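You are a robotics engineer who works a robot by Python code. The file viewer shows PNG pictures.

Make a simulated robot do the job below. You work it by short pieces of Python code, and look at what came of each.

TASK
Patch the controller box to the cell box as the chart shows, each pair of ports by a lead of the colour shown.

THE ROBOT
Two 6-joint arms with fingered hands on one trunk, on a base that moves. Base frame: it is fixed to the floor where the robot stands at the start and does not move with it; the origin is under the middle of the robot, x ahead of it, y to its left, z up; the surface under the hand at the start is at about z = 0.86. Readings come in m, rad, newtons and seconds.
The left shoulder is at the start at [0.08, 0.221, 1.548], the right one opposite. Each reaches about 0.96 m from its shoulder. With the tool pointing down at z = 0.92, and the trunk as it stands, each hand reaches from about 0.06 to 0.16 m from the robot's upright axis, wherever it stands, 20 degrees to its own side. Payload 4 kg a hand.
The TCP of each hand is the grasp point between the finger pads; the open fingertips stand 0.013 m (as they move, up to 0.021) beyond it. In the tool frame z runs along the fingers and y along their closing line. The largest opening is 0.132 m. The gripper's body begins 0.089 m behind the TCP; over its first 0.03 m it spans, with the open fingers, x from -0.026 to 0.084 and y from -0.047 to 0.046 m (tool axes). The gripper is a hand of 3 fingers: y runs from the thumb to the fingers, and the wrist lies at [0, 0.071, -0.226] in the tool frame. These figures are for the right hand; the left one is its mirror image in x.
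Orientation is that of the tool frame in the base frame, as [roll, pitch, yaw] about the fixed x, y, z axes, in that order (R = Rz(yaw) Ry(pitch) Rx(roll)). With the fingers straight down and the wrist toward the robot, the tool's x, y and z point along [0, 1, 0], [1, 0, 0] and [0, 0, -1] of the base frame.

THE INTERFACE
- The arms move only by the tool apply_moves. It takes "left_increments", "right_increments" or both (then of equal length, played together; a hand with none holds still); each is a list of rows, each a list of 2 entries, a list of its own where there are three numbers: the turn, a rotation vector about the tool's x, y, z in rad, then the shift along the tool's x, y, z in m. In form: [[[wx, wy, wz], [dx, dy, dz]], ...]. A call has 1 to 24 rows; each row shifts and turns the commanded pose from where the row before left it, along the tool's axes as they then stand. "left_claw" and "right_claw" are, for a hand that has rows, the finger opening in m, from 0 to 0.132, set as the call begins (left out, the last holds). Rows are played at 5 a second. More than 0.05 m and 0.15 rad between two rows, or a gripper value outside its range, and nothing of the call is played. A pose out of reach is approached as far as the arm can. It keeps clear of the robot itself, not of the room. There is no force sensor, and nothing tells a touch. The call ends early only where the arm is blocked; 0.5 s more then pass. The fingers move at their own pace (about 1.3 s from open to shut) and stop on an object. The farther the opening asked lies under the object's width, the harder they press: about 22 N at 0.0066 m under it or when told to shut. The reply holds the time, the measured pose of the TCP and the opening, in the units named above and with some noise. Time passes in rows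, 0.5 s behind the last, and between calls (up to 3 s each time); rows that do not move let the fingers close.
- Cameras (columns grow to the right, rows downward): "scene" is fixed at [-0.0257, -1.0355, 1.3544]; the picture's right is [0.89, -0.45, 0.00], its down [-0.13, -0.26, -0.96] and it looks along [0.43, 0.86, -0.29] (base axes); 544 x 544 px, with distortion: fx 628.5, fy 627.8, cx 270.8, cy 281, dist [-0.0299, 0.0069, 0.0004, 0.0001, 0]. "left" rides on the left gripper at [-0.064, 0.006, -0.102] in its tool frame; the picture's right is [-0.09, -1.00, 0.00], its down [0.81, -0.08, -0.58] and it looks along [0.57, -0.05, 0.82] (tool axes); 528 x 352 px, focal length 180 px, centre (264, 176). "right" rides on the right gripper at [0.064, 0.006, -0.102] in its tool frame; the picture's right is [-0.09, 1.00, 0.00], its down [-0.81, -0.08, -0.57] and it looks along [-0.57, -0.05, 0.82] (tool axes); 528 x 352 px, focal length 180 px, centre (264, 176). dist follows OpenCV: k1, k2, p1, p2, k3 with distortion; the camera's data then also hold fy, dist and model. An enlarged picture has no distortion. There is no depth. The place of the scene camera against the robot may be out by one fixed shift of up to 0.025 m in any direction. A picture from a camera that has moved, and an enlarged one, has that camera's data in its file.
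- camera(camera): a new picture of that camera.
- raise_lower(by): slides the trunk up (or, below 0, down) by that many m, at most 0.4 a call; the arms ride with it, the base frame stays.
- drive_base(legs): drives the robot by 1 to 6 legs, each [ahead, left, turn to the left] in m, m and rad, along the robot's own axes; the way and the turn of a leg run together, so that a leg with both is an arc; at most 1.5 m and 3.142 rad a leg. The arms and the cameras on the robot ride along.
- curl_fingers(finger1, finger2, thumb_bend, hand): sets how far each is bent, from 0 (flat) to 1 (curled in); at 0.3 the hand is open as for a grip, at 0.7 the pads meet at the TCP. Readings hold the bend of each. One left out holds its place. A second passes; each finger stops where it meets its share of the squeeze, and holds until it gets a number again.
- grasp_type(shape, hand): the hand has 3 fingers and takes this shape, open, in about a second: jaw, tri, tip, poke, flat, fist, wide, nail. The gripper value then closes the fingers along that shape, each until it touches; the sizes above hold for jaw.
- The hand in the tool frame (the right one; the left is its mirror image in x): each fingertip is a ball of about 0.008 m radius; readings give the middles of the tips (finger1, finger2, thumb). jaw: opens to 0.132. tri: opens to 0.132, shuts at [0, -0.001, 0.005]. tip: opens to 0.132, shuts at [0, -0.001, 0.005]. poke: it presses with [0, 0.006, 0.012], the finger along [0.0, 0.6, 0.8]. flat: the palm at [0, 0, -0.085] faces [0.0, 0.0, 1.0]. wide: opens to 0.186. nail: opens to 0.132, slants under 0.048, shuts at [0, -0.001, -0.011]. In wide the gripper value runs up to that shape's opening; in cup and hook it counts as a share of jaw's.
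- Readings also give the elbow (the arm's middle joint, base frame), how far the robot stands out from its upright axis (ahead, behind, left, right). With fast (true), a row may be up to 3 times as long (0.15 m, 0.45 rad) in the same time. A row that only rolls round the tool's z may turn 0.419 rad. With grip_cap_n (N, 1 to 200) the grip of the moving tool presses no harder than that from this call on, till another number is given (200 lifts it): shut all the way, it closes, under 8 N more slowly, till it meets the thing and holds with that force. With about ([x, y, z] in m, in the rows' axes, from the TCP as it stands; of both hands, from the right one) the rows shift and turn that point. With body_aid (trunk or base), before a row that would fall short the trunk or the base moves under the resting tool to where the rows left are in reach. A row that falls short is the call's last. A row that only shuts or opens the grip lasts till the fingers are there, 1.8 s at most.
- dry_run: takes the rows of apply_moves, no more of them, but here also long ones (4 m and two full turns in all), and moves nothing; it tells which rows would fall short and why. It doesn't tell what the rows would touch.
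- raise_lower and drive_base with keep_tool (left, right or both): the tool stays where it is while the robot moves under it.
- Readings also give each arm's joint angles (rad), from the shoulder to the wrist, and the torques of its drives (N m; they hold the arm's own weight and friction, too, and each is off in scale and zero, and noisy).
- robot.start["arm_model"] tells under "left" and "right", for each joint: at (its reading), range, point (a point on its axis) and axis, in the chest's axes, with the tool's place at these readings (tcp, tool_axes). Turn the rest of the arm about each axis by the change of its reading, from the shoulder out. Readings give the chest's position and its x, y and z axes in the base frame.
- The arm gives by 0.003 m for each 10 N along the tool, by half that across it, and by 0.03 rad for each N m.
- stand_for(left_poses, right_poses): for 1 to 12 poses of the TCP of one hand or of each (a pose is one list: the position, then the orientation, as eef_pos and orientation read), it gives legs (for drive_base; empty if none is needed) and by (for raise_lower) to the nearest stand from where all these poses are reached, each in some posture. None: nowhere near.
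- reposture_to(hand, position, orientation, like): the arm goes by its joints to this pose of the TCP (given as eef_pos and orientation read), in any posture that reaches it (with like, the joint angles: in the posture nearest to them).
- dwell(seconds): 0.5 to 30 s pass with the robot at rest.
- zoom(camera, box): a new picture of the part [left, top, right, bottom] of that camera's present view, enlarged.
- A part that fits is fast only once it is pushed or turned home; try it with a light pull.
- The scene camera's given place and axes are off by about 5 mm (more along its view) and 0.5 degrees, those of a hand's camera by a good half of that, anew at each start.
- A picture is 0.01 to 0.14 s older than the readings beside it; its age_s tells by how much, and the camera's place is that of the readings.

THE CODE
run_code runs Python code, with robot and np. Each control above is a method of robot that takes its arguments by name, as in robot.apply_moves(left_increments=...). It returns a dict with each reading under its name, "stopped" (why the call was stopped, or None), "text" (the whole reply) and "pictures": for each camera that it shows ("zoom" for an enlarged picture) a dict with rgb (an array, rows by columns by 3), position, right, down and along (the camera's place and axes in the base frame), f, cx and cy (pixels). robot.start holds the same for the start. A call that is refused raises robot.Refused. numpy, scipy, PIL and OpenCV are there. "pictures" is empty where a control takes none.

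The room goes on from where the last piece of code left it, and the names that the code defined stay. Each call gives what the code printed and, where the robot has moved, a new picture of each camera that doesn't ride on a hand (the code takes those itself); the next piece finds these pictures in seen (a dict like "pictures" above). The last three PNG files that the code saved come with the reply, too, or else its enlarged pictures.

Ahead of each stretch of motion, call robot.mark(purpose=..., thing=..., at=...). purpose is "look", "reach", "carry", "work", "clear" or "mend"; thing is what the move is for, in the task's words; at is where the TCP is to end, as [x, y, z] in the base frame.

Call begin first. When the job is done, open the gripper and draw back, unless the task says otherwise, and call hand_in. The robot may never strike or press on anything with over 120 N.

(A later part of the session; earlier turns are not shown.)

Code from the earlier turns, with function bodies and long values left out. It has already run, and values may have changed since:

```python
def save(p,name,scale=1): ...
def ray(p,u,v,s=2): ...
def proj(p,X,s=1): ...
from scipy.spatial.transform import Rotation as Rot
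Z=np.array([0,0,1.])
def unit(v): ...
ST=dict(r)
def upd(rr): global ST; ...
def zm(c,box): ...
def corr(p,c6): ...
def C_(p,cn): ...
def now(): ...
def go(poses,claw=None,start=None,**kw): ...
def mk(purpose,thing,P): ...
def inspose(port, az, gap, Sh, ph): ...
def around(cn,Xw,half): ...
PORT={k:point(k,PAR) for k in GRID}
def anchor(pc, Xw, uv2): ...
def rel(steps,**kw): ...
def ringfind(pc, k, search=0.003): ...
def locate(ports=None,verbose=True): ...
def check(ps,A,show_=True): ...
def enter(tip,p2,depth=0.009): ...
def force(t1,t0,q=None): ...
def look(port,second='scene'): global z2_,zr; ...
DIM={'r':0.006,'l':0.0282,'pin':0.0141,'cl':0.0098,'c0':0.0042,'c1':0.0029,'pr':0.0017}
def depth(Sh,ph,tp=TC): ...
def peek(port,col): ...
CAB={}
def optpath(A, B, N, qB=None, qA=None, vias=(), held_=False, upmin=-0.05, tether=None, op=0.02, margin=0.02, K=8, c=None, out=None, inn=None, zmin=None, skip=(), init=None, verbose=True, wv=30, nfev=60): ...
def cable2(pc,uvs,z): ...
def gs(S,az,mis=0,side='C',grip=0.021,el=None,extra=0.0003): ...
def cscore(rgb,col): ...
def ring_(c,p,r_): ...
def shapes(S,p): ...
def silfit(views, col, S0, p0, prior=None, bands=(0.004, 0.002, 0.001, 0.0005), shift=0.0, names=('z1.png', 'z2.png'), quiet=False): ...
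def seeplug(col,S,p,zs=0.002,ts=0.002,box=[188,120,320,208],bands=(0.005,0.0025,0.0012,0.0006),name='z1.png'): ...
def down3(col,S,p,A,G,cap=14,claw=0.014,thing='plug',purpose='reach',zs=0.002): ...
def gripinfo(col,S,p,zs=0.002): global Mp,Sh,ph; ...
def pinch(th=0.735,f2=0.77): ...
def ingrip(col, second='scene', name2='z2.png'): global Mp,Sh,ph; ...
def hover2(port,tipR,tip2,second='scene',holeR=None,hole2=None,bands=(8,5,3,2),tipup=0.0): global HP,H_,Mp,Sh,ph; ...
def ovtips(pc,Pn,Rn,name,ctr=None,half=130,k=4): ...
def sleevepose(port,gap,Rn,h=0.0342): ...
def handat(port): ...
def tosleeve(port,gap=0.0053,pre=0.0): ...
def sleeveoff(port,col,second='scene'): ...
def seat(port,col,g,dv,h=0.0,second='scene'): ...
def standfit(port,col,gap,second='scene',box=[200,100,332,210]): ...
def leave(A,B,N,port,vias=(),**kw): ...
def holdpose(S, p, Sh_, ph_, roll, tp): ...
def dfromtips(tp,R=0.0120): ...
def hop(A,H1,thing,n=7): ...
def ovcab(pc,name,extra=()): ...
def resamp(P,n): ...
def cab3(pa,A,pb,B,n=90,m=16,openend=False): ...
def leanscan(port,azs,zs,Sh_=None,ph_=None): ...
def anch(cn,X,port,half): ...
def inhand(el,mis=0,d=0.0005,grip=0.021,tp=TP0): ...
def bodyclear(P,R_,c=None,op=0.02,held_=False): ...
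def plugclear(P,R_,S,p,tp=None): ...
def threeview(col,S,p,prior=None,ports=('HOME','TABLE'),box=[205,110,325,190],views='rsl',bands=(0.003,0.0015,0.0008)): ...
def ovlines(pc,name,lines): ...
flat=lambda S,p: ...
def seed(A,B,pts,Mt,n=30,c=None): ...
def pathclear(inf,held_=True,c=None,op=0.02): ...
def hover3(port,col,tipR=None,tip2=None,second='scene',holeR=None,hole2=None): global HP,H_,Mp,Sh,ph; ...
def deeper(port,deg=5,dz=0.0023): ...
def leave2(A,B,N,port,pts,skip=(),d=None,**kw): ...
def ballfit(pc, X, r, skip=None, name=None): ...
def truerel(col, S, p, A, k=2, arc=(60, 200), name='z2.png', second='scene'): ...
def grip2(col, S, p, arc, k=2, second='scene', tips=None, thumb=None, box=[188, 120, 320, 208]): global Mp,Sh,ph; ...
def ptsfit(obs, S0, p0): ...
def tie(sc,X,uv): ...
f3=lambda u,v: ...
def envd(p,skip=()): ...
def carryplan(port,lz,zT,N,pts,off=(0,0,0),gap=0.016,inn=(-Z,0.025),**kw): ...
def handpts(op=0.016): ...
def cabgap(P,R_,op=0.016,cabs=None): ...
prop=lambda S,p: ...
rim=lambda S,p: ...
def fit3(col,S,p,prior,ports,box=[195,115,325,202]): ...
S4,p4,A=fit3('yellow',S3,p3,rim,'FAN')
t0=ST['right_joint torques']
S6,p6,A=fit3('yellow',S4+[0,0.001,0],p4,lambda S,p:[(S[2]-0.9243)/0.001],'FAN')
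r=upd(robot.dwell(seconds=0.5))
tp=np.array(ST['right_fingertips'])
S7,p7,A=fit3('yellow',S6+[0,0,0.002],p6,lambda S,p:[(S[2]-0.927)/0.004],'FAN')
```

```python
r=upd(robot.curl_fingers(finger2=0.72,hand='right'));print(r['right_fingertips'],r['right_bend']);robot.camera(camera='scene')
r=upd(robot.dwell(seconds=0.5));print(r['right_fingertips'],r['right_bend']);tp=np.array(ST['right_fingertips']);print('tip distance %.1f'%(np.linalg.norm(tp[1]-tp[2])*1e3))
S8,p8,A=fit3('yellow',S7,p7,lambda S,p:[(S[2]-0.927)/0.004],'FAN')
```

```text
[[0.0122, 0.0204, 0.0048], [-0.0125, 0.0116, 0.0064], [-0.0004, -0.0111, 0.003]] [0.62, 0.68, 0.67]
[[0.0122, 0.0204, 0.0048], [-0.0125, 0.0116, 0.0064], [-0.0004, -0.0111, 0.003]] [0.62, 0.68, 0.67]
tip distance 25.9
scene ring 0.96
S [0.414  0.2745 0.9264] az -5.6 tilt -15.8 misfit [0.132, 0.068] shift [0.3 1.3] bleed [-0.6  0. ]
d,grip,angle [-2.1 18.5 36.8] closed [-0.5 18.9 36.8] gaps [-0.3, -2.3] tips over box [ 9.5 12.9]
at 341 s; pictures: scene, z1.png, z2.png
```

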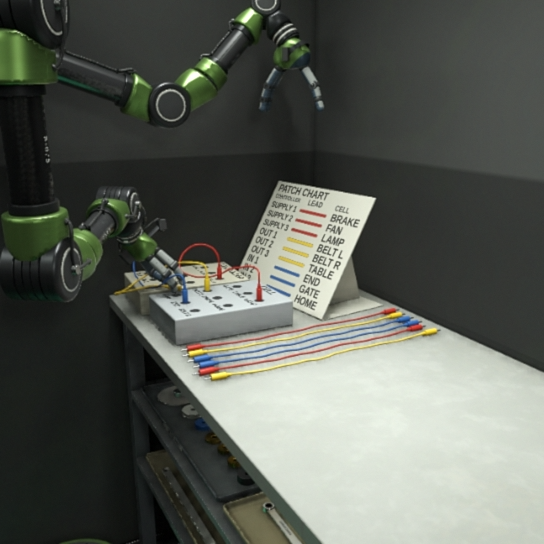

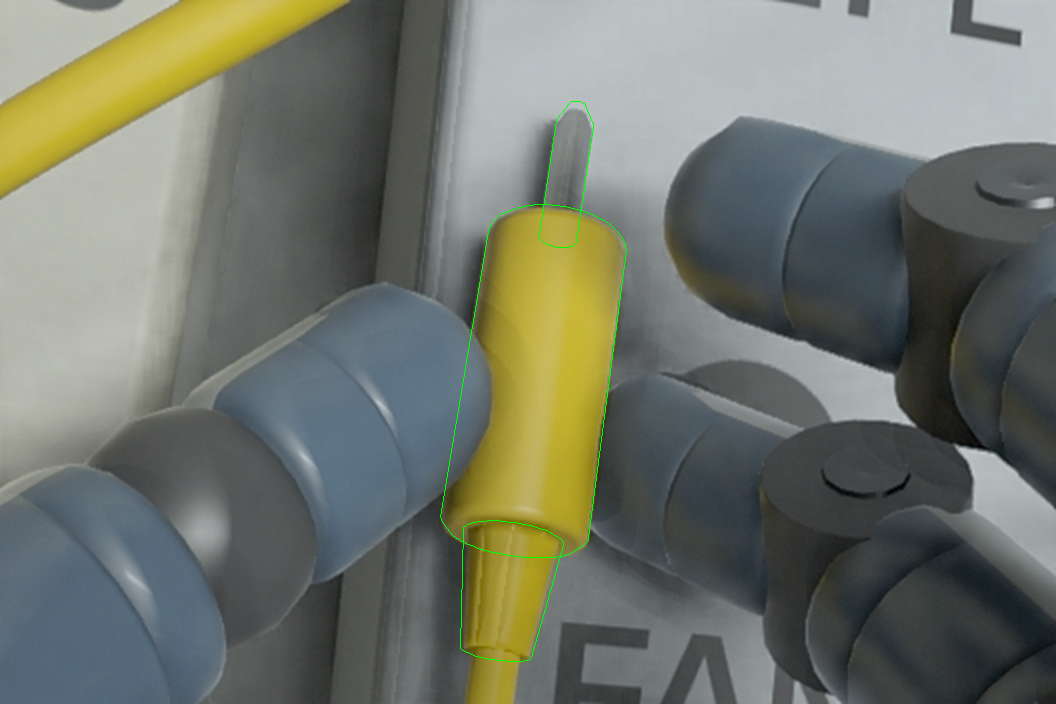

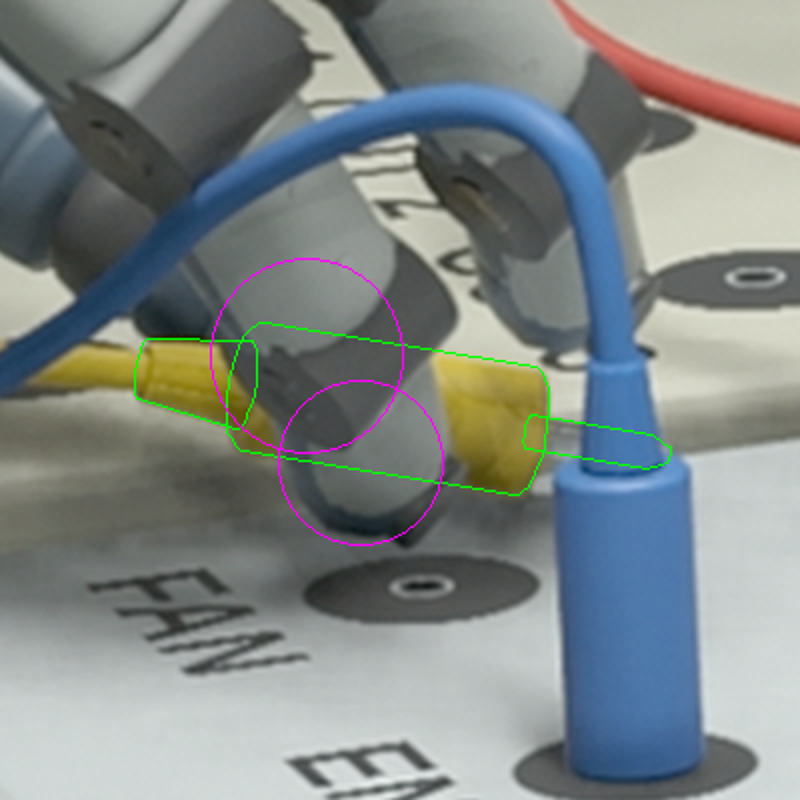

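```python
Pn,Rn=A;p8c=unit(p8+[0,0,0.03]);S8c=S8-[0,0,0.0006];Sh,ph=Rn.T@(S8c-Pn),Rn.T@p8c;Mp=Sh+ph*((((tp[1]+tp[2])/2)-Sh)@ph);print(np.round(depth(Sh,ph,tp),1),'finger 1 over shoulder %.1f'%((Sh-tp[0])@ph*1e3-8.4))
A=now();B=inspose('OUT 1',-35,0.016,Sh,ph);M0=A[0]+A[1]@Mp;print(M0,bodyclear(*B,held_=True))
V=[[0.365,0.278,0.985],[0.385,0.33,1.05]]
Q0=seed(A,B,[(V[0],0.05),(V[1],0.4),([0.45,0.43,1.04],0.95)],Mp)
ps,inf=optpath(A,B,22,held_=True,init=Q0,vias=V,wv=20,upmin=-0.06,margin=0.02,out=((-0.5,0.05,0.85),0.03),inn=(-Z,0.025))
print(np.round([p+R_@Mp for p,R_ in ps][::2],3).tolist());print(np.round(inf['sw'][0,::2,1],2).tolist());pathclear(inf);print(np.round(inf['Q'][::6],2));print(check(ps,A))
```

```text
[-1.  18.7 38.5] finger 1 over shoulder -4.7
[0.3969 0.2763 0.932 ] ([-0.63, 0.75, 0.0, 0.66, 1.11, -1.17, 2.33], 0.63, {'left': 27, 'ctrl': 15, 'cables': 15})
{'cost': 1.07, 'pen': {'len': 0.06, 'rot': 0.08, 'q': 0.07, 'acc': 0.25, 'qacc': 0.24, 'clear': 0.33, 'out': 0.03}, 'clear': {'left': 0.025, 'cell': 0.018, 'ctrl': 0.018, 'plugs': 0.036, 'cables': 0.003, 'larm': 0.038}, 'wmax': 0.116, 'vmax': 0.031, 'upmin': -0.063, 'end': [0.113, -0.063]}
[[0.395, 0.275, 0.935], [0.372, 0.274, 0.976], [0.354, 0.277, 1.024], [0.357, 0.287, 1.051], [0.368, 0.304, 1.058], [0.386, 0.332, 1.053], [0.408, 0.367, 1.042], [0.431, 0.406, 1.03], [0.451, 0.438, 1.015], [0.463, 0.454, 0.997], [0.465, 0.456, 0.973]]
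[-0.0, -0.01, -0.01, -0.02, -0.04, -0.05, -0.06, -0.06, -0.06, -0.06, -0.06]
left [99, 99, 99, 99, 99, 99, 99, 99, 99, 99, 99, 99, 99, 99, 92, 73, 56, 41, 31, 26, 25, 26, 27]
cell [4, 6, 18, 43, 68, 88, 99, 99, 99, 99, 99, 99, 99, 99, 99, 99, 99, 99, 99, 99, 99, 99, 99]
ctrl [3, 5, 18, 45, 71, 90, 99, 99, 99, 99, 99, 99, 99, 97, 90, 82, 74, 65, 56, 46, 34, 21, 15]
cables [2, 1, 3, 13, 24, 39, 51, 58, 61, 62, 62, 63, 49, 39, 33, 33, 31, 32, 36, 38, 31, 20, 15]
[[-0.97 -0.09  0.    1.89  0.02 -1.12  2.06]
 [-0.86  0.06  0.    2.14  0.42 -1.75  1.96]
 [-0.7   0.29  0.    1.8   0.81 -1.67  2.1 ]
 [-0.67  0.64  0.    1.03  0.99 -1.34  2.23]]
right 22 rows; far: [] min margin 0.22 max step 0.16 end q [-0.63  0.75  0.    0.66  1.11 -1.17  2.33]
right clear {'table': (0.064, 0, 2), 'back': (0.277, 21, 10), 'left': (0.03, 19, 5), 'cell': (0.008, 0, 2), 'ctrl': (0.005, 0, 2), 'chart': (0.134, 21, 8)}
every row is in reach
True
at 341 s; pictures: scene, 1422_zoom.png
```

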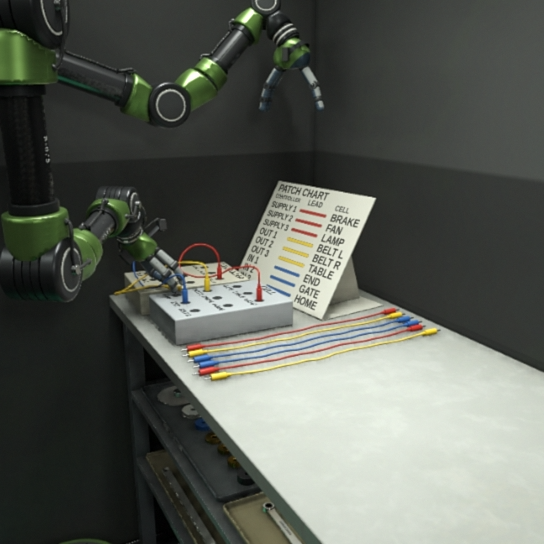

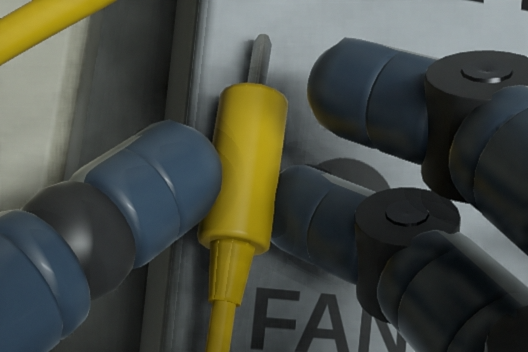

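```python
mk('carry','yellow lead, second plug to OUT 1',B[0]);go(ps,start=A);print(ST['right_fingertips']);look('OUT 1');zL=around('left',[0.42,0.36,0.97],100);ovcab(C_(zL,'left'),'z3.png')
```

```text
t 347.0 err [-2.1    -0.7893  1.1408] mm [-0.001   0.0039  0.0007] w 0.0188 cz 1.4691
[[0.0122, 0.0204, 0.0048], [-0.0127, 0.0106, 0.0074], [-0.0004, -0.0111, 0.003]]
crop origin (386, 408)
at 347 s; pictures: scene, z1.png, z2.png, z3.png
```

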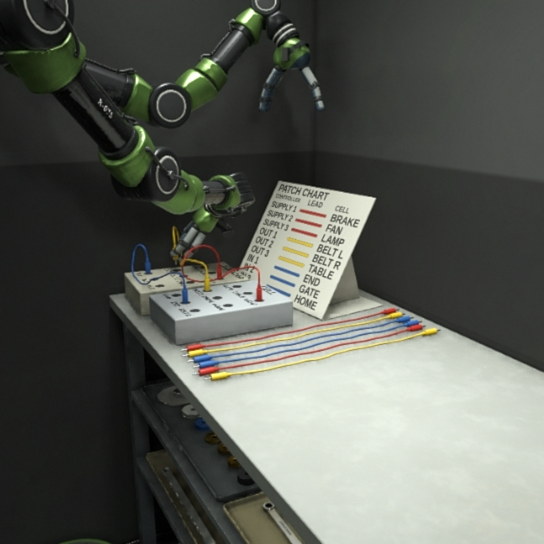

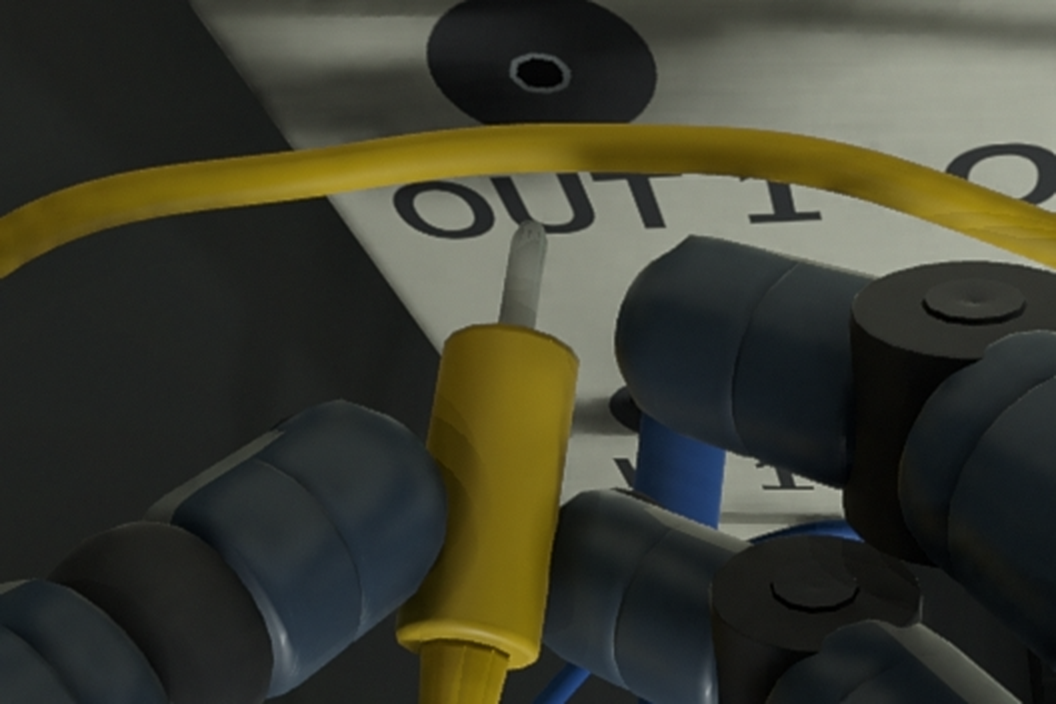

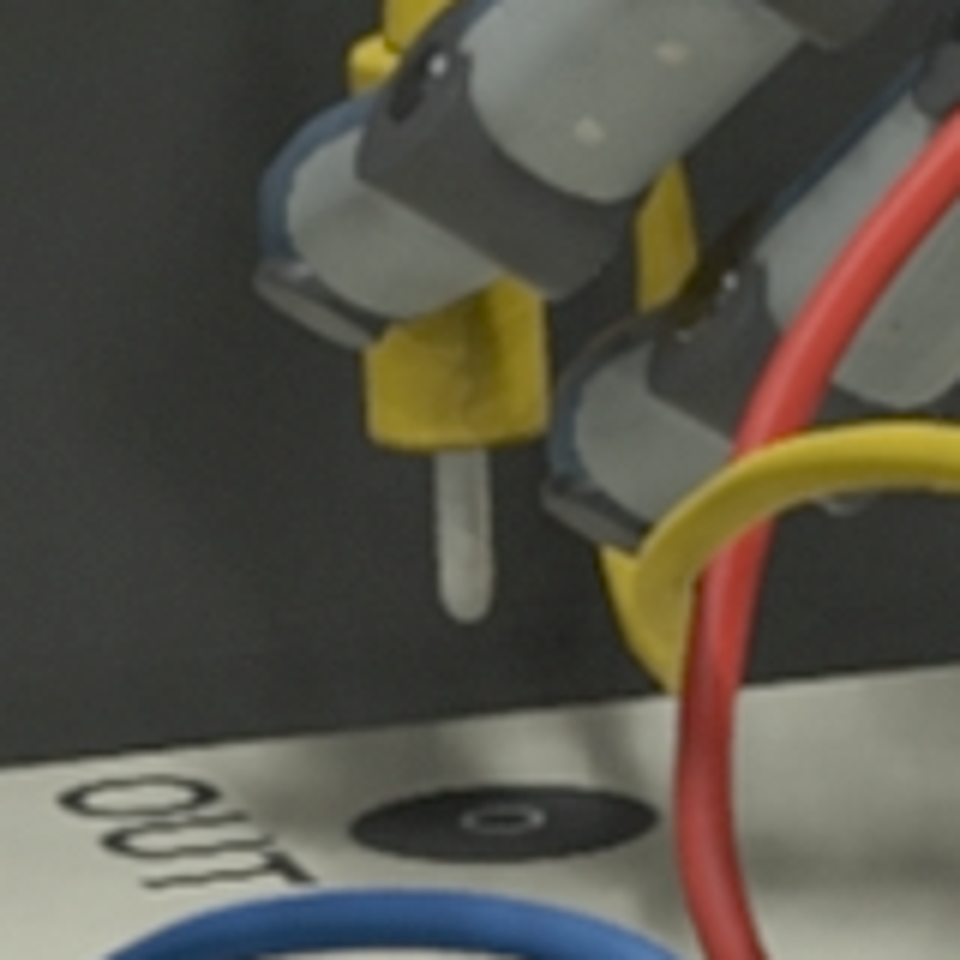

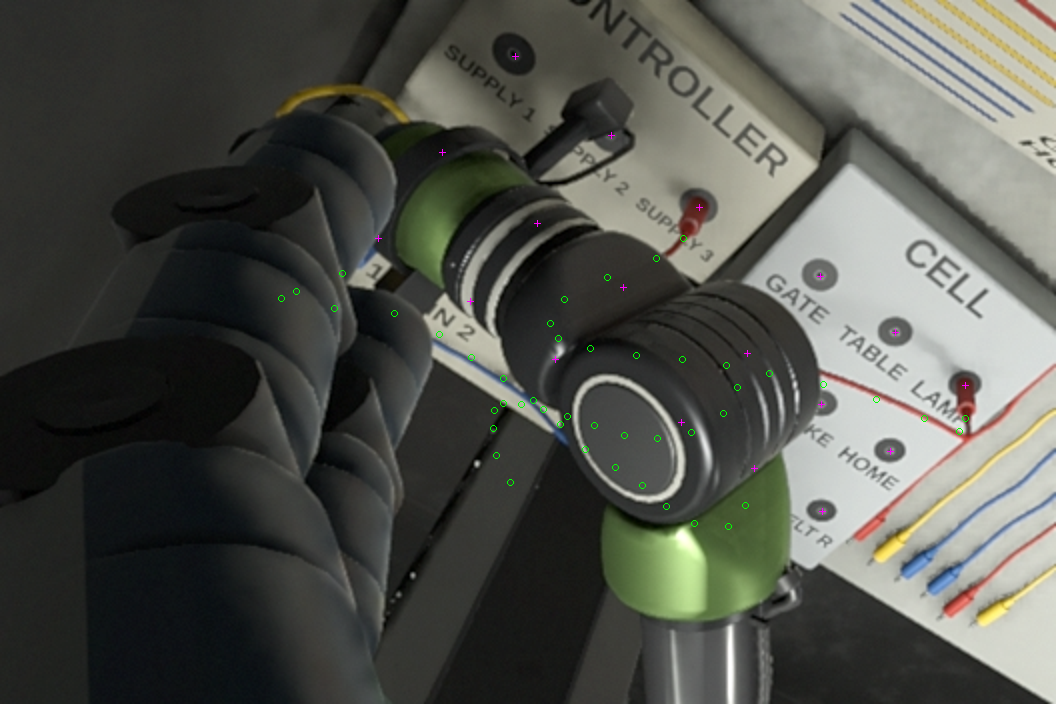

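```python
import inspect
tip,p2=hover2('OUT 1',(529,221),(386+467/3,408+623/3))
```

```text
ports ['IN 3', 'OUT 1', 'OUT 2'] [ 0.0008 -0.0019  0.0004  0.0004 -0.0003  0.0007] res 0.5
tip by eye [-2.1038 -0.3054 15.2166] 0.2
tip [-2.0459 -0.5909 15.288 ] p [-0.0022 -0.0011 -1.    ] fit 0.21 [[39, 5, 34], [26, 8, 38]] d,grip,angle [-1.4 18.9 38.7] finger 1 over shoulder -4.4
at 347 s; pictures: z1.png, z2.png
```

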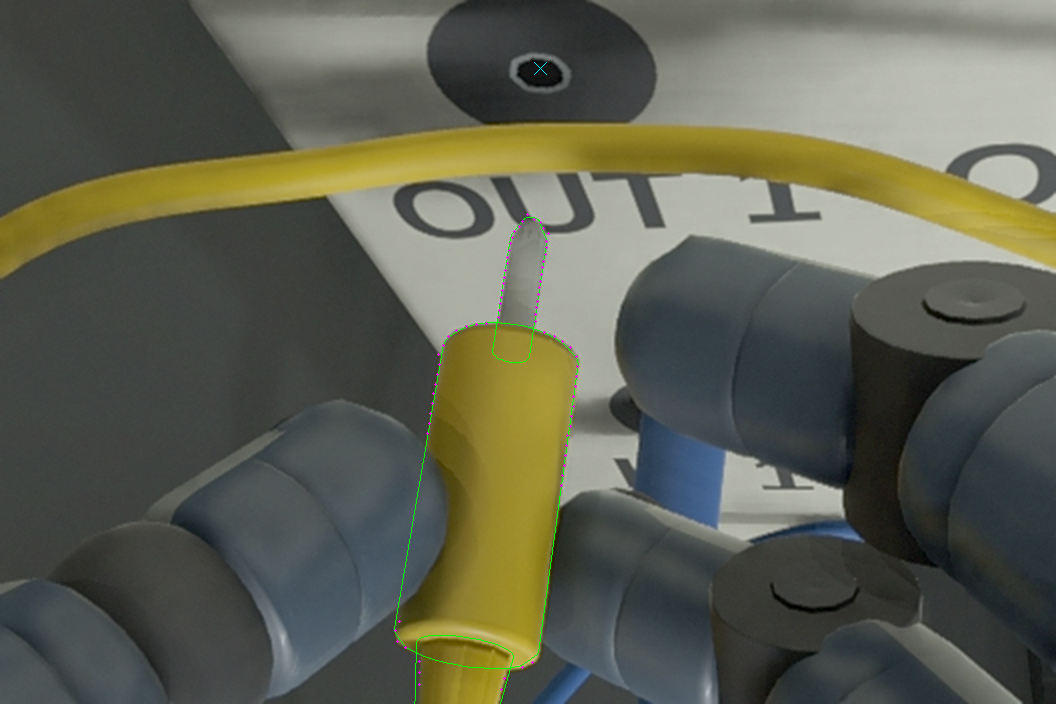

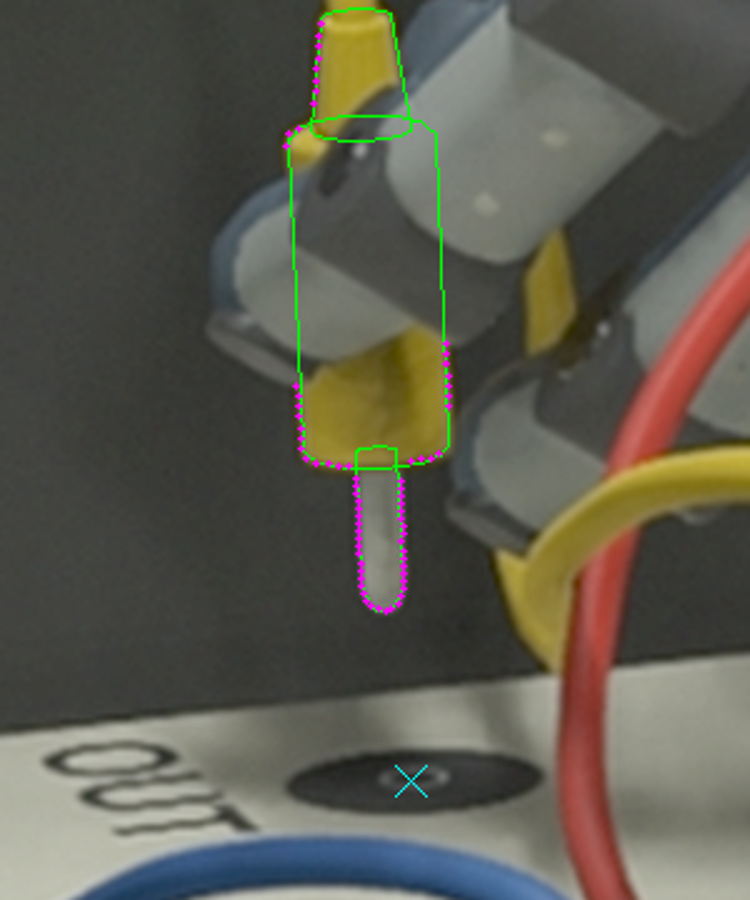

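```python
Pn,Rn=now();tp=np.array(ST['right_fingertips']);print((Pn+tp@Rn.T-PORT['OUT 1'])*1e3)
za=zm('right',[132,30,396,206]);save(za,'z1.png',2)
zb=around('scene',PORT['OUT 1']+[0.0,-0.04,0.06],90);save(zb,'z2.png',2)
```

```text
[[  6.647  -20.2002  35.7337]
 [-11.8807  -7.429   50.4452]
 [  6.2645  10.2388  50.8193]]
at 347 s; pictures: z1.png, z2.png
```

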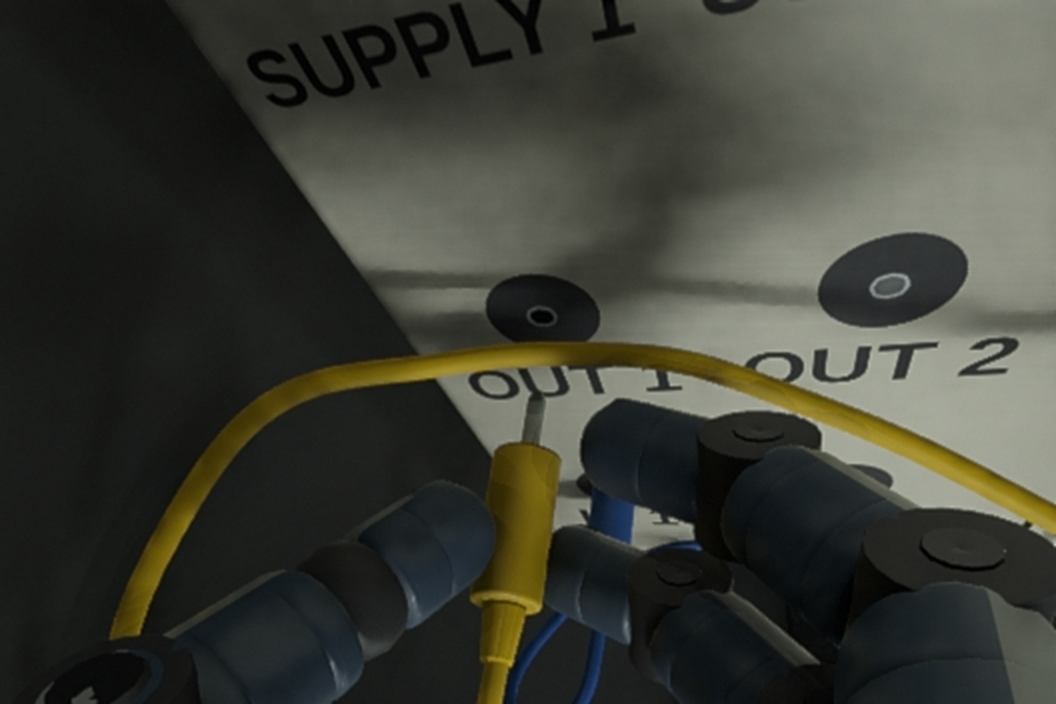

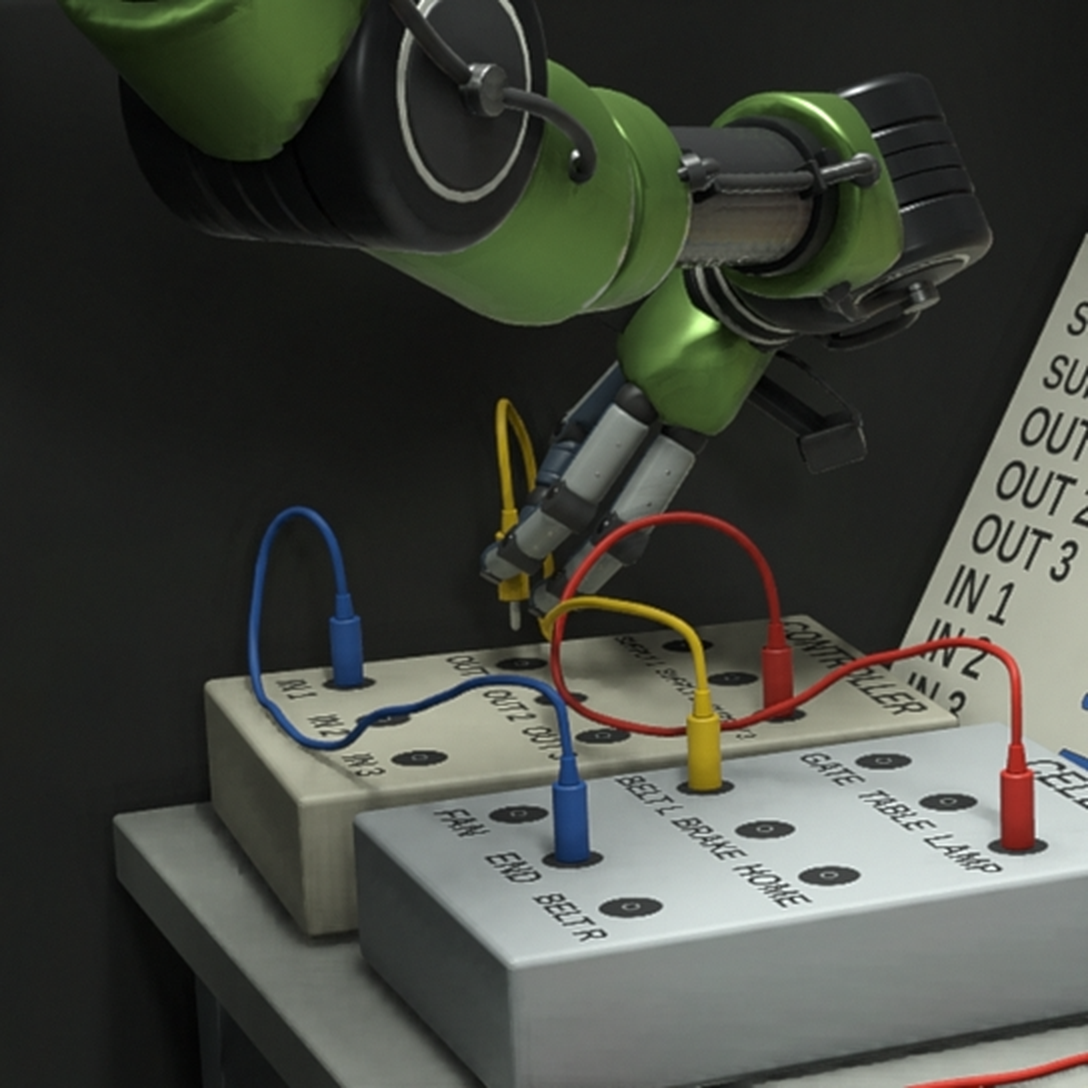

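```python
c6,zw=locate();ra=corr(C_(za,'right'),c6);sb=C_(zb,'scene');f_=ringfind(sb,'OUT 1',0.004);print(f_);sb=anchor(sb,PORT['OUT 1'],f_[0])
for uv in [(125,630),(190,490),(280,400),(420,370),(570,352),(700,368),(850,425),(1056,522)]:
    o,d=ray(ra,*uv);ts=np.arange(0.06,0.16,0.01);X=o+np.outer(ts,d);print(uv,[(int(a),int(b)) for a,b in proj(sb,X,2)])
```

```text
ports ['IN 3', 'OUT 1', 'OUT 2'] [ 0.0008 -0.0019  0.0004  0.0004 -0.0003  0.0007] res 0.5
(array([521.2019, 663.5687]), np.float64(0.6527777777777778))
(125, 630) [(669, 461), (649, 462), (630, 463), (610, 464), (590, 465), (571, 466), (551, 467), (532, 468), (513, 469), (494, 470)]
(190, 490) [(674, 487), (654, 492), (635, 497), (616, 503), (597, 508), (579, 513), (560, 518), (541, 523), (523, 529), (504, 534)]
(280, 400) [(677, 508), (658, 516), (639, 525), (620, 534), (602, 542), (583, 551), (565, 559), (547, 568), (529, 576), (511, 585)]
(420, 370) [(675, 523), (656, 535), (637, 546), (618, 558), (599, 569), (580, 580), (561, 591), (542, 602), (523, 614), (505, 625)]
(570, 352) [(676, 537), (657, 550), (638, 564), (619, 578), (600, 591), (581, 605), (562, 618), (543, 632), (524, 646), (505, 659)]
(700, 368) [(677, 541), (658, 556), (639, 570), (620, 585), (601, 600), (582, 614), (563, 629), (544, 643), (525, 658), (505, 673)]
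(850, 425) [(679, 538), (660, 553), (641, 567), (622, 581), (603, 595), (584, 610), (565, 624), (545, 639), (526, 653), (506, 668)]
(1056, 522) [(686, 528), (668, 540), (650, 553), (632, 566), (613, 578), (595, 591), (576, 604), (558, 617), (539, 630), (520, 644)]
at 347 s; pictures: 1437_zoom.png
```

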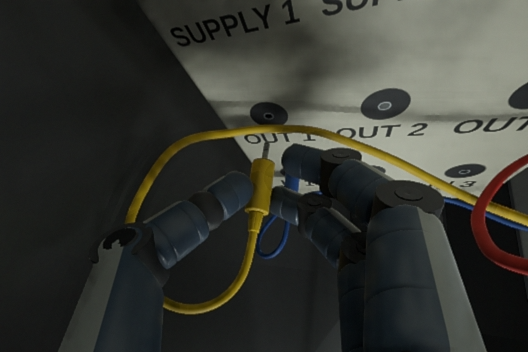

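```python
H=PORT['OUT 1']
for uv,t in [((125,630),0.131),((190,490),0.128),((280,400),0.130),((420,370),0.130),((570,352),0.129),((700,368),0.128),((850,425),0.129),((1056,522),0.133)]:
    o,d=ray(ra,*uv);print(uv,np.round((o+t*d-H)*1e3,1))
print(np.round((ra['position']-H)*1e3))
```

```text
(125, 630) [25.1 51.7 72. ]
(190, 490) [28.  43.3 49.3]
(280, 400) [24.6 33.4 31.6]
(420, 370) [15.3 14.  21.6]
(570, 352) [  8.  -10.   15.6]
(700, 368) [  2.1 -31.1  17. ]
(850, 425) [ -5.6 -54.2  24.8]
(1056, 522) [-12.7 -82.5  38.9]
[106. -50.  89.]
at 347 s; pictures: none, as the robot has not moved
```

```python
leanscan('OUT 1',[-35,-45,-50,-55,-60,-65],[1.469],Sh,ph)
print(np.round((CAB['red8']-H)*1e3).astype(int).tolist());print(list(CAB))
```

```text
-35 [(1.469, np.float64(0.6))] q7 2.16 plugs 33 chart 131 {'red8': (33, 4)}
-45 [(1.469, np.float64(0.47))] q7 2.34 plugs 34 chart 141 {'red8': (32, 3)}
-50 [(1.469, np.float64(0.38))] q7 2.43 plugs 24 chart 146 {'red8': (32, 0)}
-55 [(1.469, np.float64(0.28))] q7 2.52 plugs 15 chart 153 {'red8': (30, -2)}
-60 [(1.469, np.float64(0.17))] q7 2.63 plugs 7 chart 159 {'red8': (29, -4)}
-65 [(1.469, np.float64(0.06))] q7 2.75 plugs 0 chart 167 {'red8': (28, -5)}
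[[79, -320, 39], [82, -311, 62], [80, -285, 70], [68, -259, 64], [49, -234, 52], [25, -211, 37], [8, -191, 30], [-8, -169, 27], [-22, -146, 29], [-30, -122, 38], [-22, -103, 55], [-5, -94, 72], [20, -91, 81], [45, -101, 80], [62, -115, 66], [67, -123, 41]]
['red8', 'blue1', 'yA']
at 347 s; pictures: none, as the robot has not moved
```

```python
Pn,Rn=now();tt=Sh+ph*DIM['pin'];T0=Pn+Rn@tt;Hh=T0-tip;ps=[]
for u,z in [(0.3,0.0145),(0.65,0.012),(0.9,0.008),(1,0.005)]:
    R_=Rot.from_rotvec(Z*np.radians(-18)*u).as_matrix()@Rn;ps.append((Hh+np.r_[tip[:2]*(1-u),z]-R_@tt,R_))
mk('work','yellow plug into OUT 1',ps[-1][0]);go(ps,start=(Pn,Rn));print(ST['right_fingertips'])
save(zm('right',[132,30,396,206]),'z3.png',2);look('OUT 1')
```

```text
t 348.4 err [-0.6692 -0.4632 -0.1633] mm [ 0.0011 -0.0029 -0.0003] w 0.0187 cz 1.4691
[[0.0122, 0.0204, 0.0048], [-0.0127, 0.0106, 0.0074], [-0.0004, -0.0111, 0.003]]
crop origin (386, 408)
at 348 s; pictures: scene, z3.png, z1.png, z2.png
```

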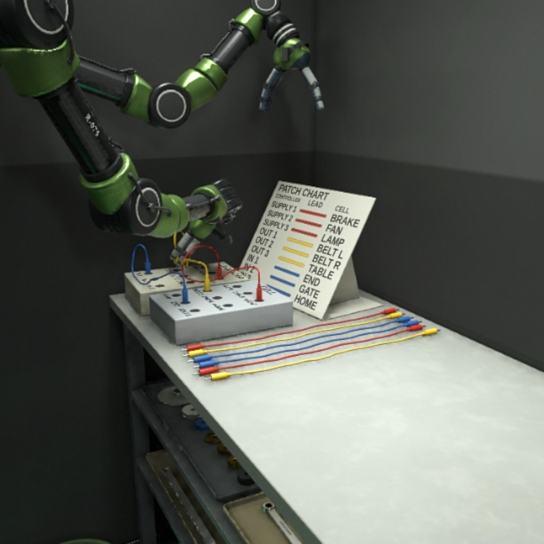

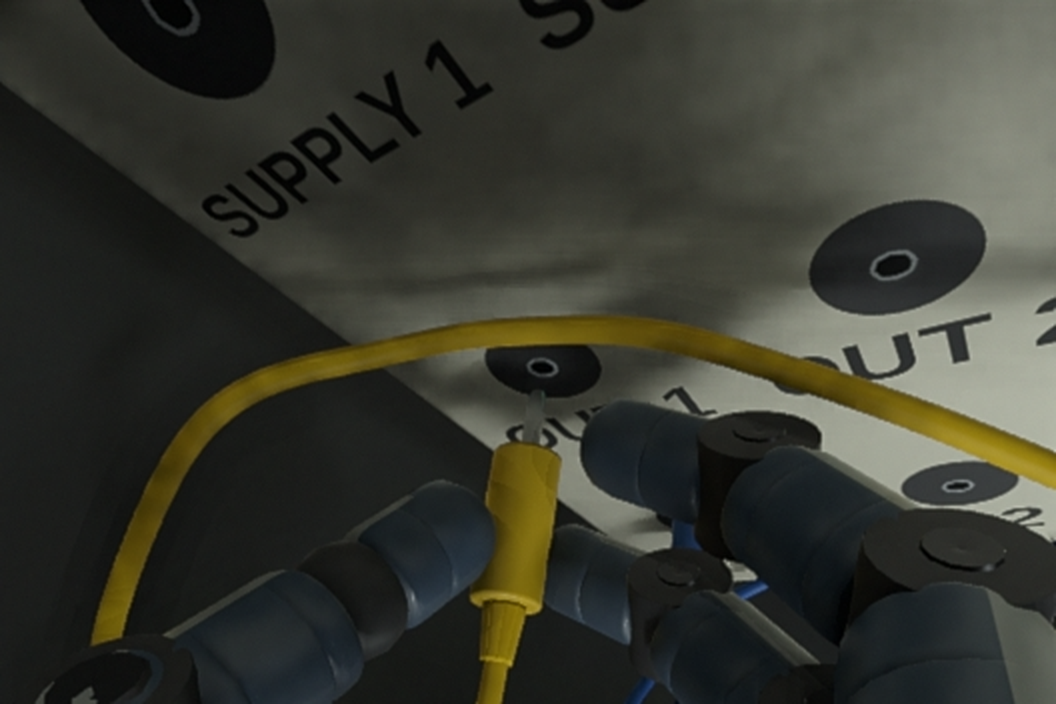

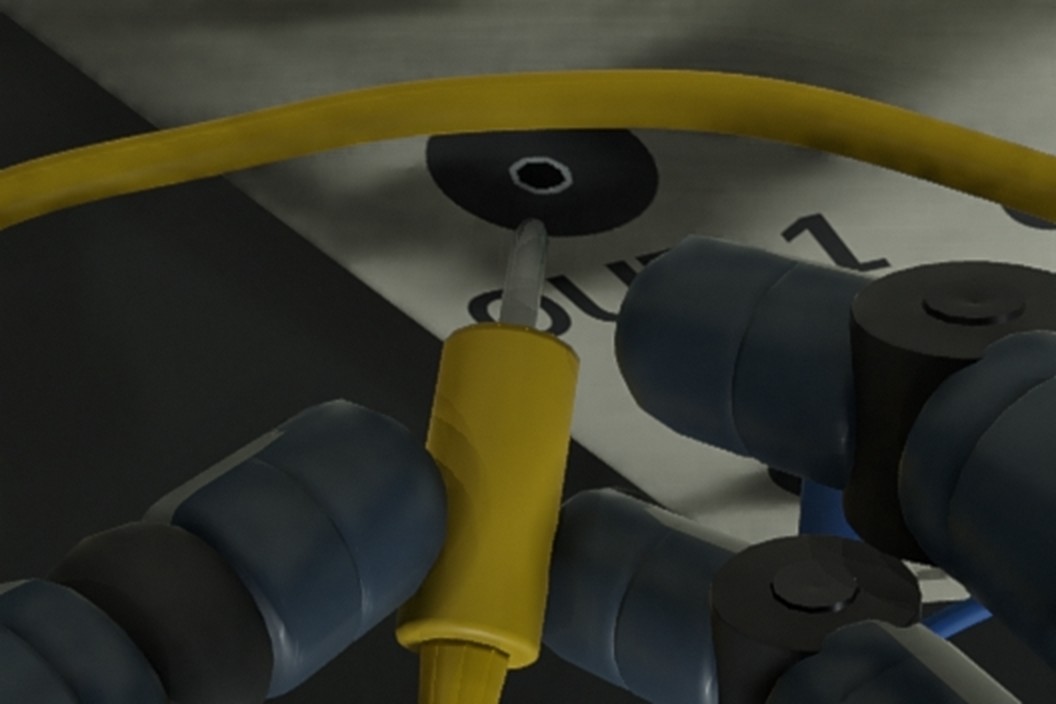

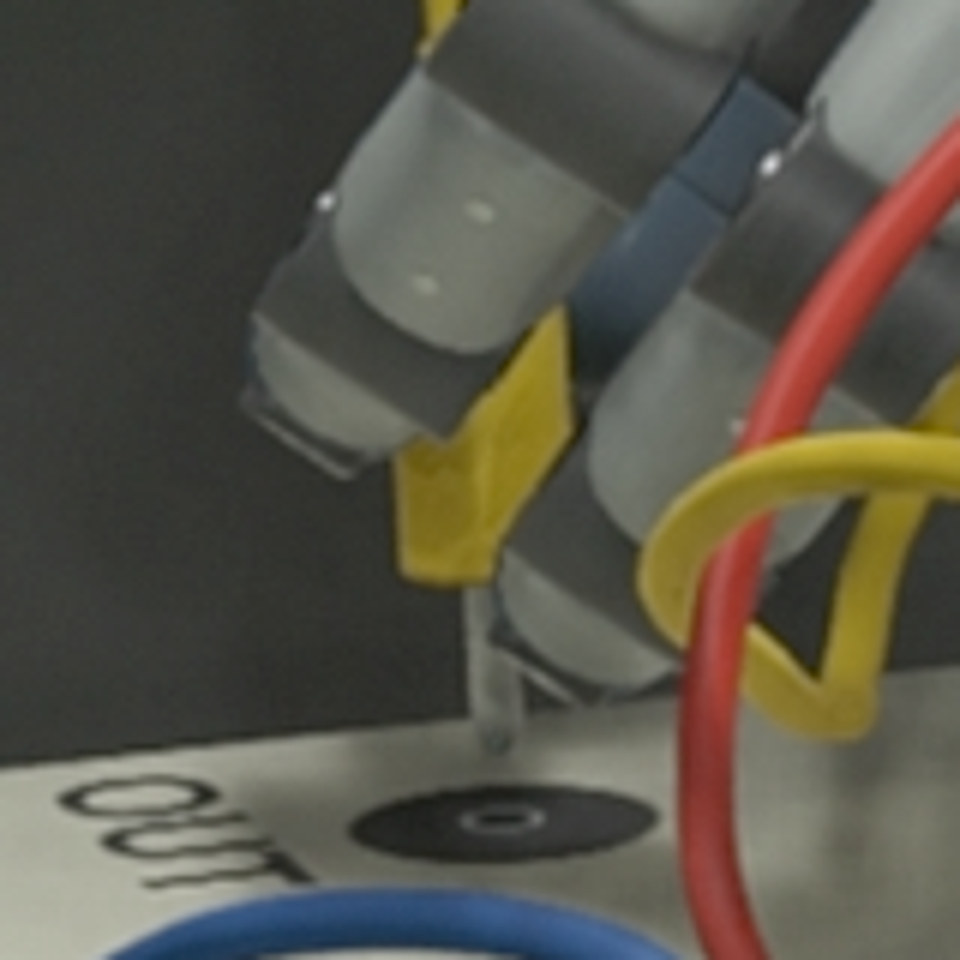

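```python
tip,p2=hover2('OUT 1',(534,220),(386+498/3,408+755/3))
```

```text
ports ['IN 2', 'OUT 2', 'SUPPLY 1'] [ 0.0012 -0.0008 -0.0002 -0.     -0.0005  0.0016] res 0.7
tip by eye [-0.1107  0.1466  5.0231] 0.1
tip [-0.0626  0.2335  4.9141] p [-0.0018 -0.0032 -1.    ] fit 0.33 [[39, 5, 32], [17, 7, 30]] d,grip,angle [-1.2 19.1 38.8] finger 1 over shoulder -4.3
at 348 s; pictures: z1.png, z2.png
```

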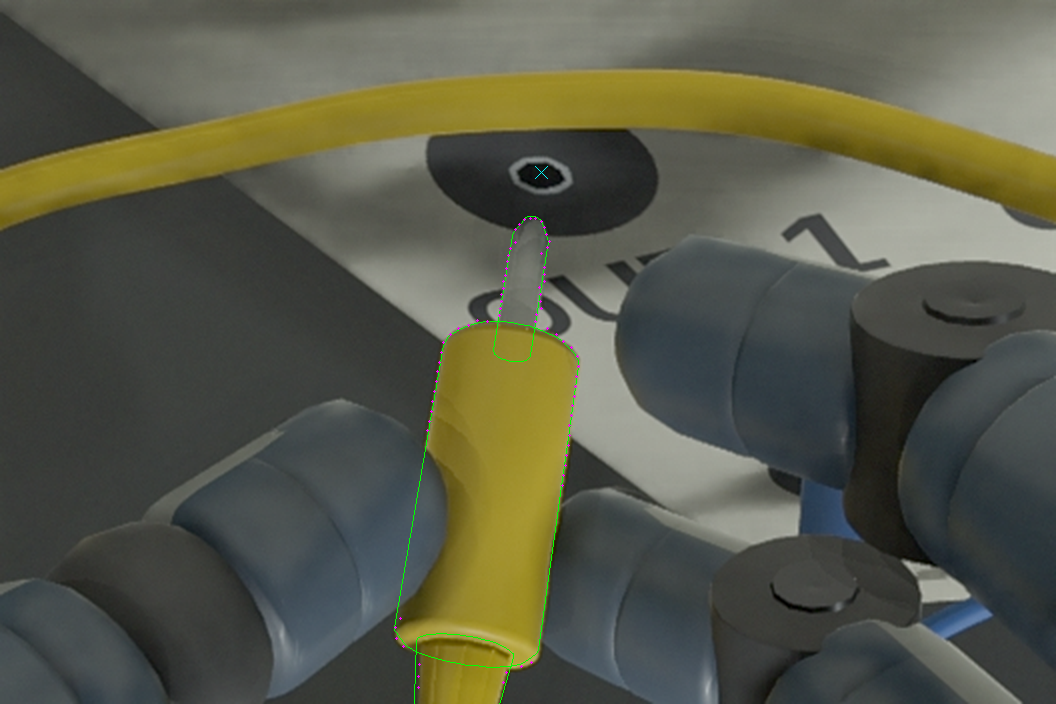

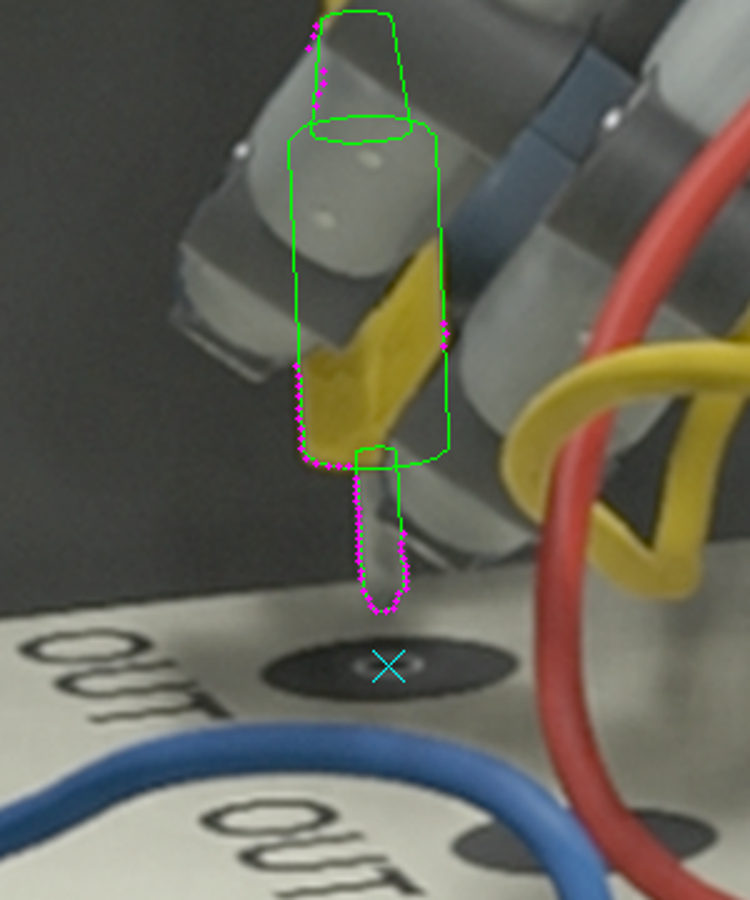

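```python
t0=ST['right_joint torques'];enter(tip,p2,depth=0.0092);print(force(ST['right_joint torques'],t0));g=peek('OUT 1','yellow')
```

```text
t 349.9 err [-0.3168 -0.9178  2.5444] mm [-0.0019  0.0034  0.0011] w 0.0187 cz 1.4691
[[0.0122, 0.0204, 0.0048], [-0.0127, 0.0106, 0.0074], [0.0003, -0.0106, 0.0017]] [1.61, 16.36, -1.25, 6.57, 0.31, 0.39, -0.03]
[ 0.2264 -1.1596 -1.4428]
gap by scene [6.9, 7.1, 11.7] ring 0.5
at 350 s; pictures: scene, z1.png, z2.png
```

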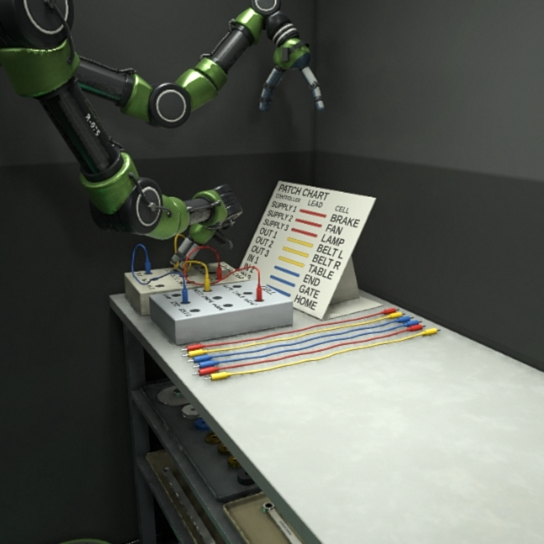

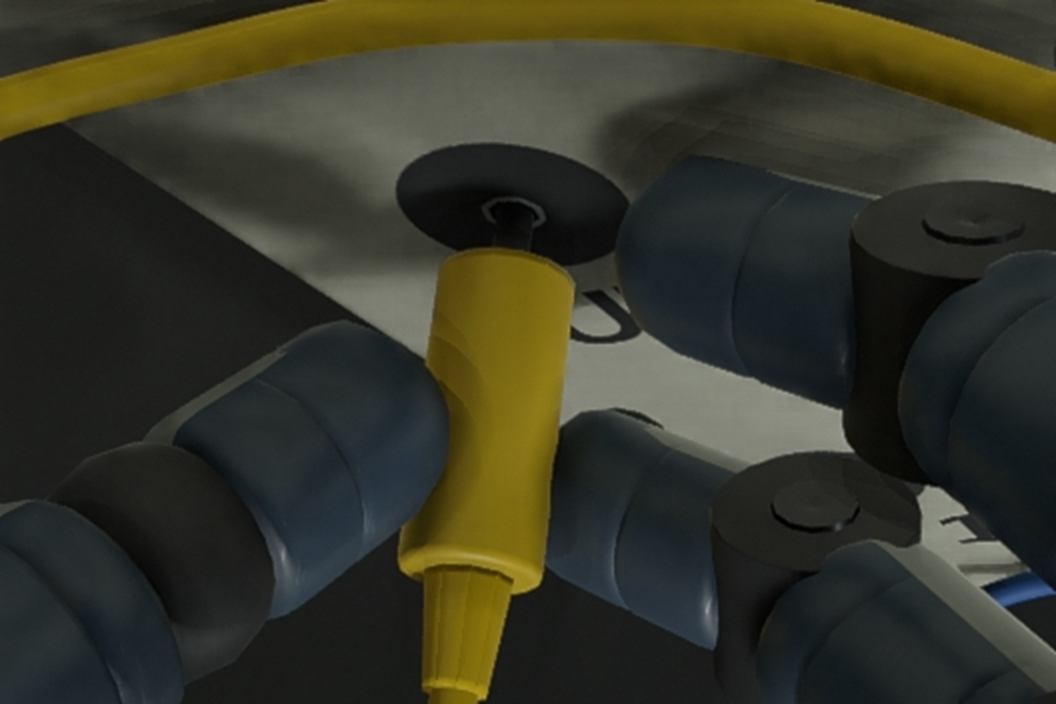

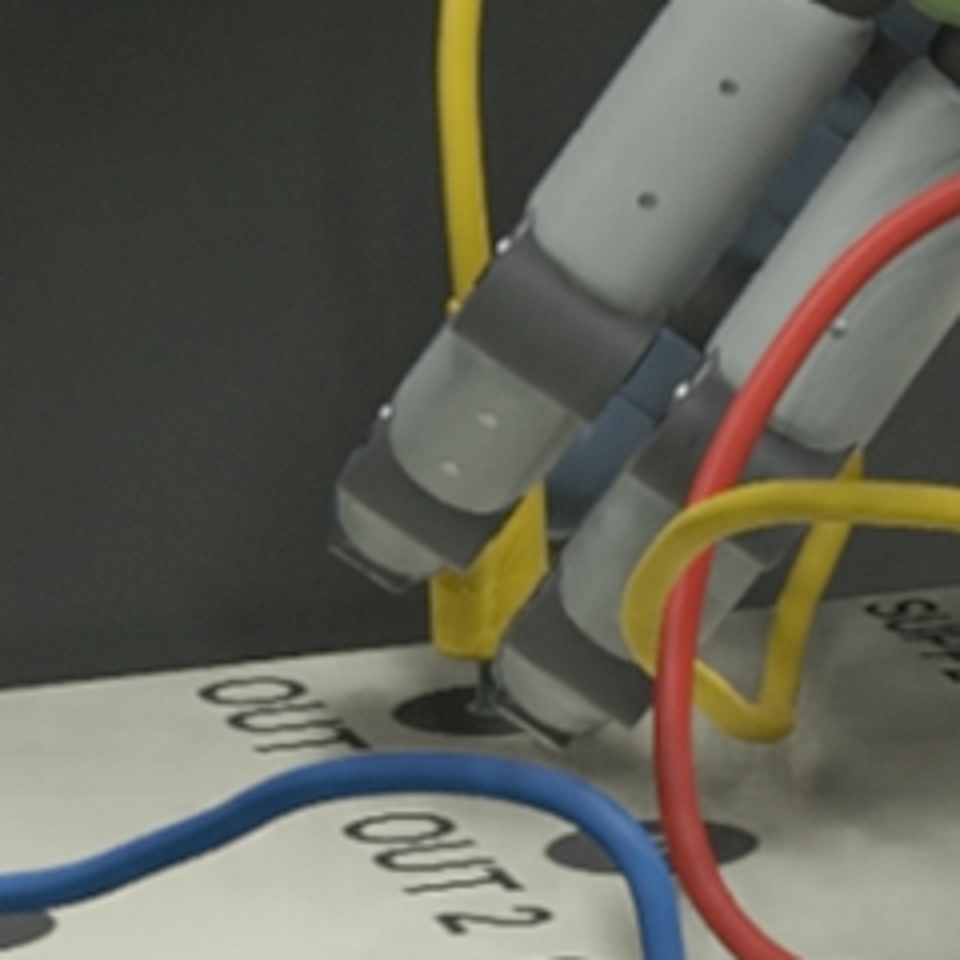

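```python
tosleeve('OUT 1',gap=0.0078,pre=0.001);g,dv=sleeveoff('OUT 1','yellow')
```

```text
t 350.2 None moved [ 0.039   0.0021 -0.079 ] asked [ 0.  0. -1.] [[0.0122, 0.0204, 0.0048], [-0.0127, 0.0106, 0.0074], [0.0003, -0.0106, 0.0017]] [0.62, 0.68, 0.67] [1.17, 15.3, -1.24, 6.42, 0.33, 0.38, -0.03]
shift [ 0.5458  2.2426 15.7815] turn 10.0
t 352.5 err [ 0.7112 -2.1617  0.9039] mm [-0.001  -0.0071 -0.001 ] w 0.0237 cz 1.4694
gap by scene [6.4, 6.3, 6.9] ring 0.96
left over: along pinch 0.4 across 1.7 up -0.6 [[0.0122, 0.02, 0.0046], [-0.0118, 0.0199, 0.0052], [0.0003, -0.0204, 0.0039]]
at 352 s; pictures: scene, z3.png, z2.png, z1.png
```

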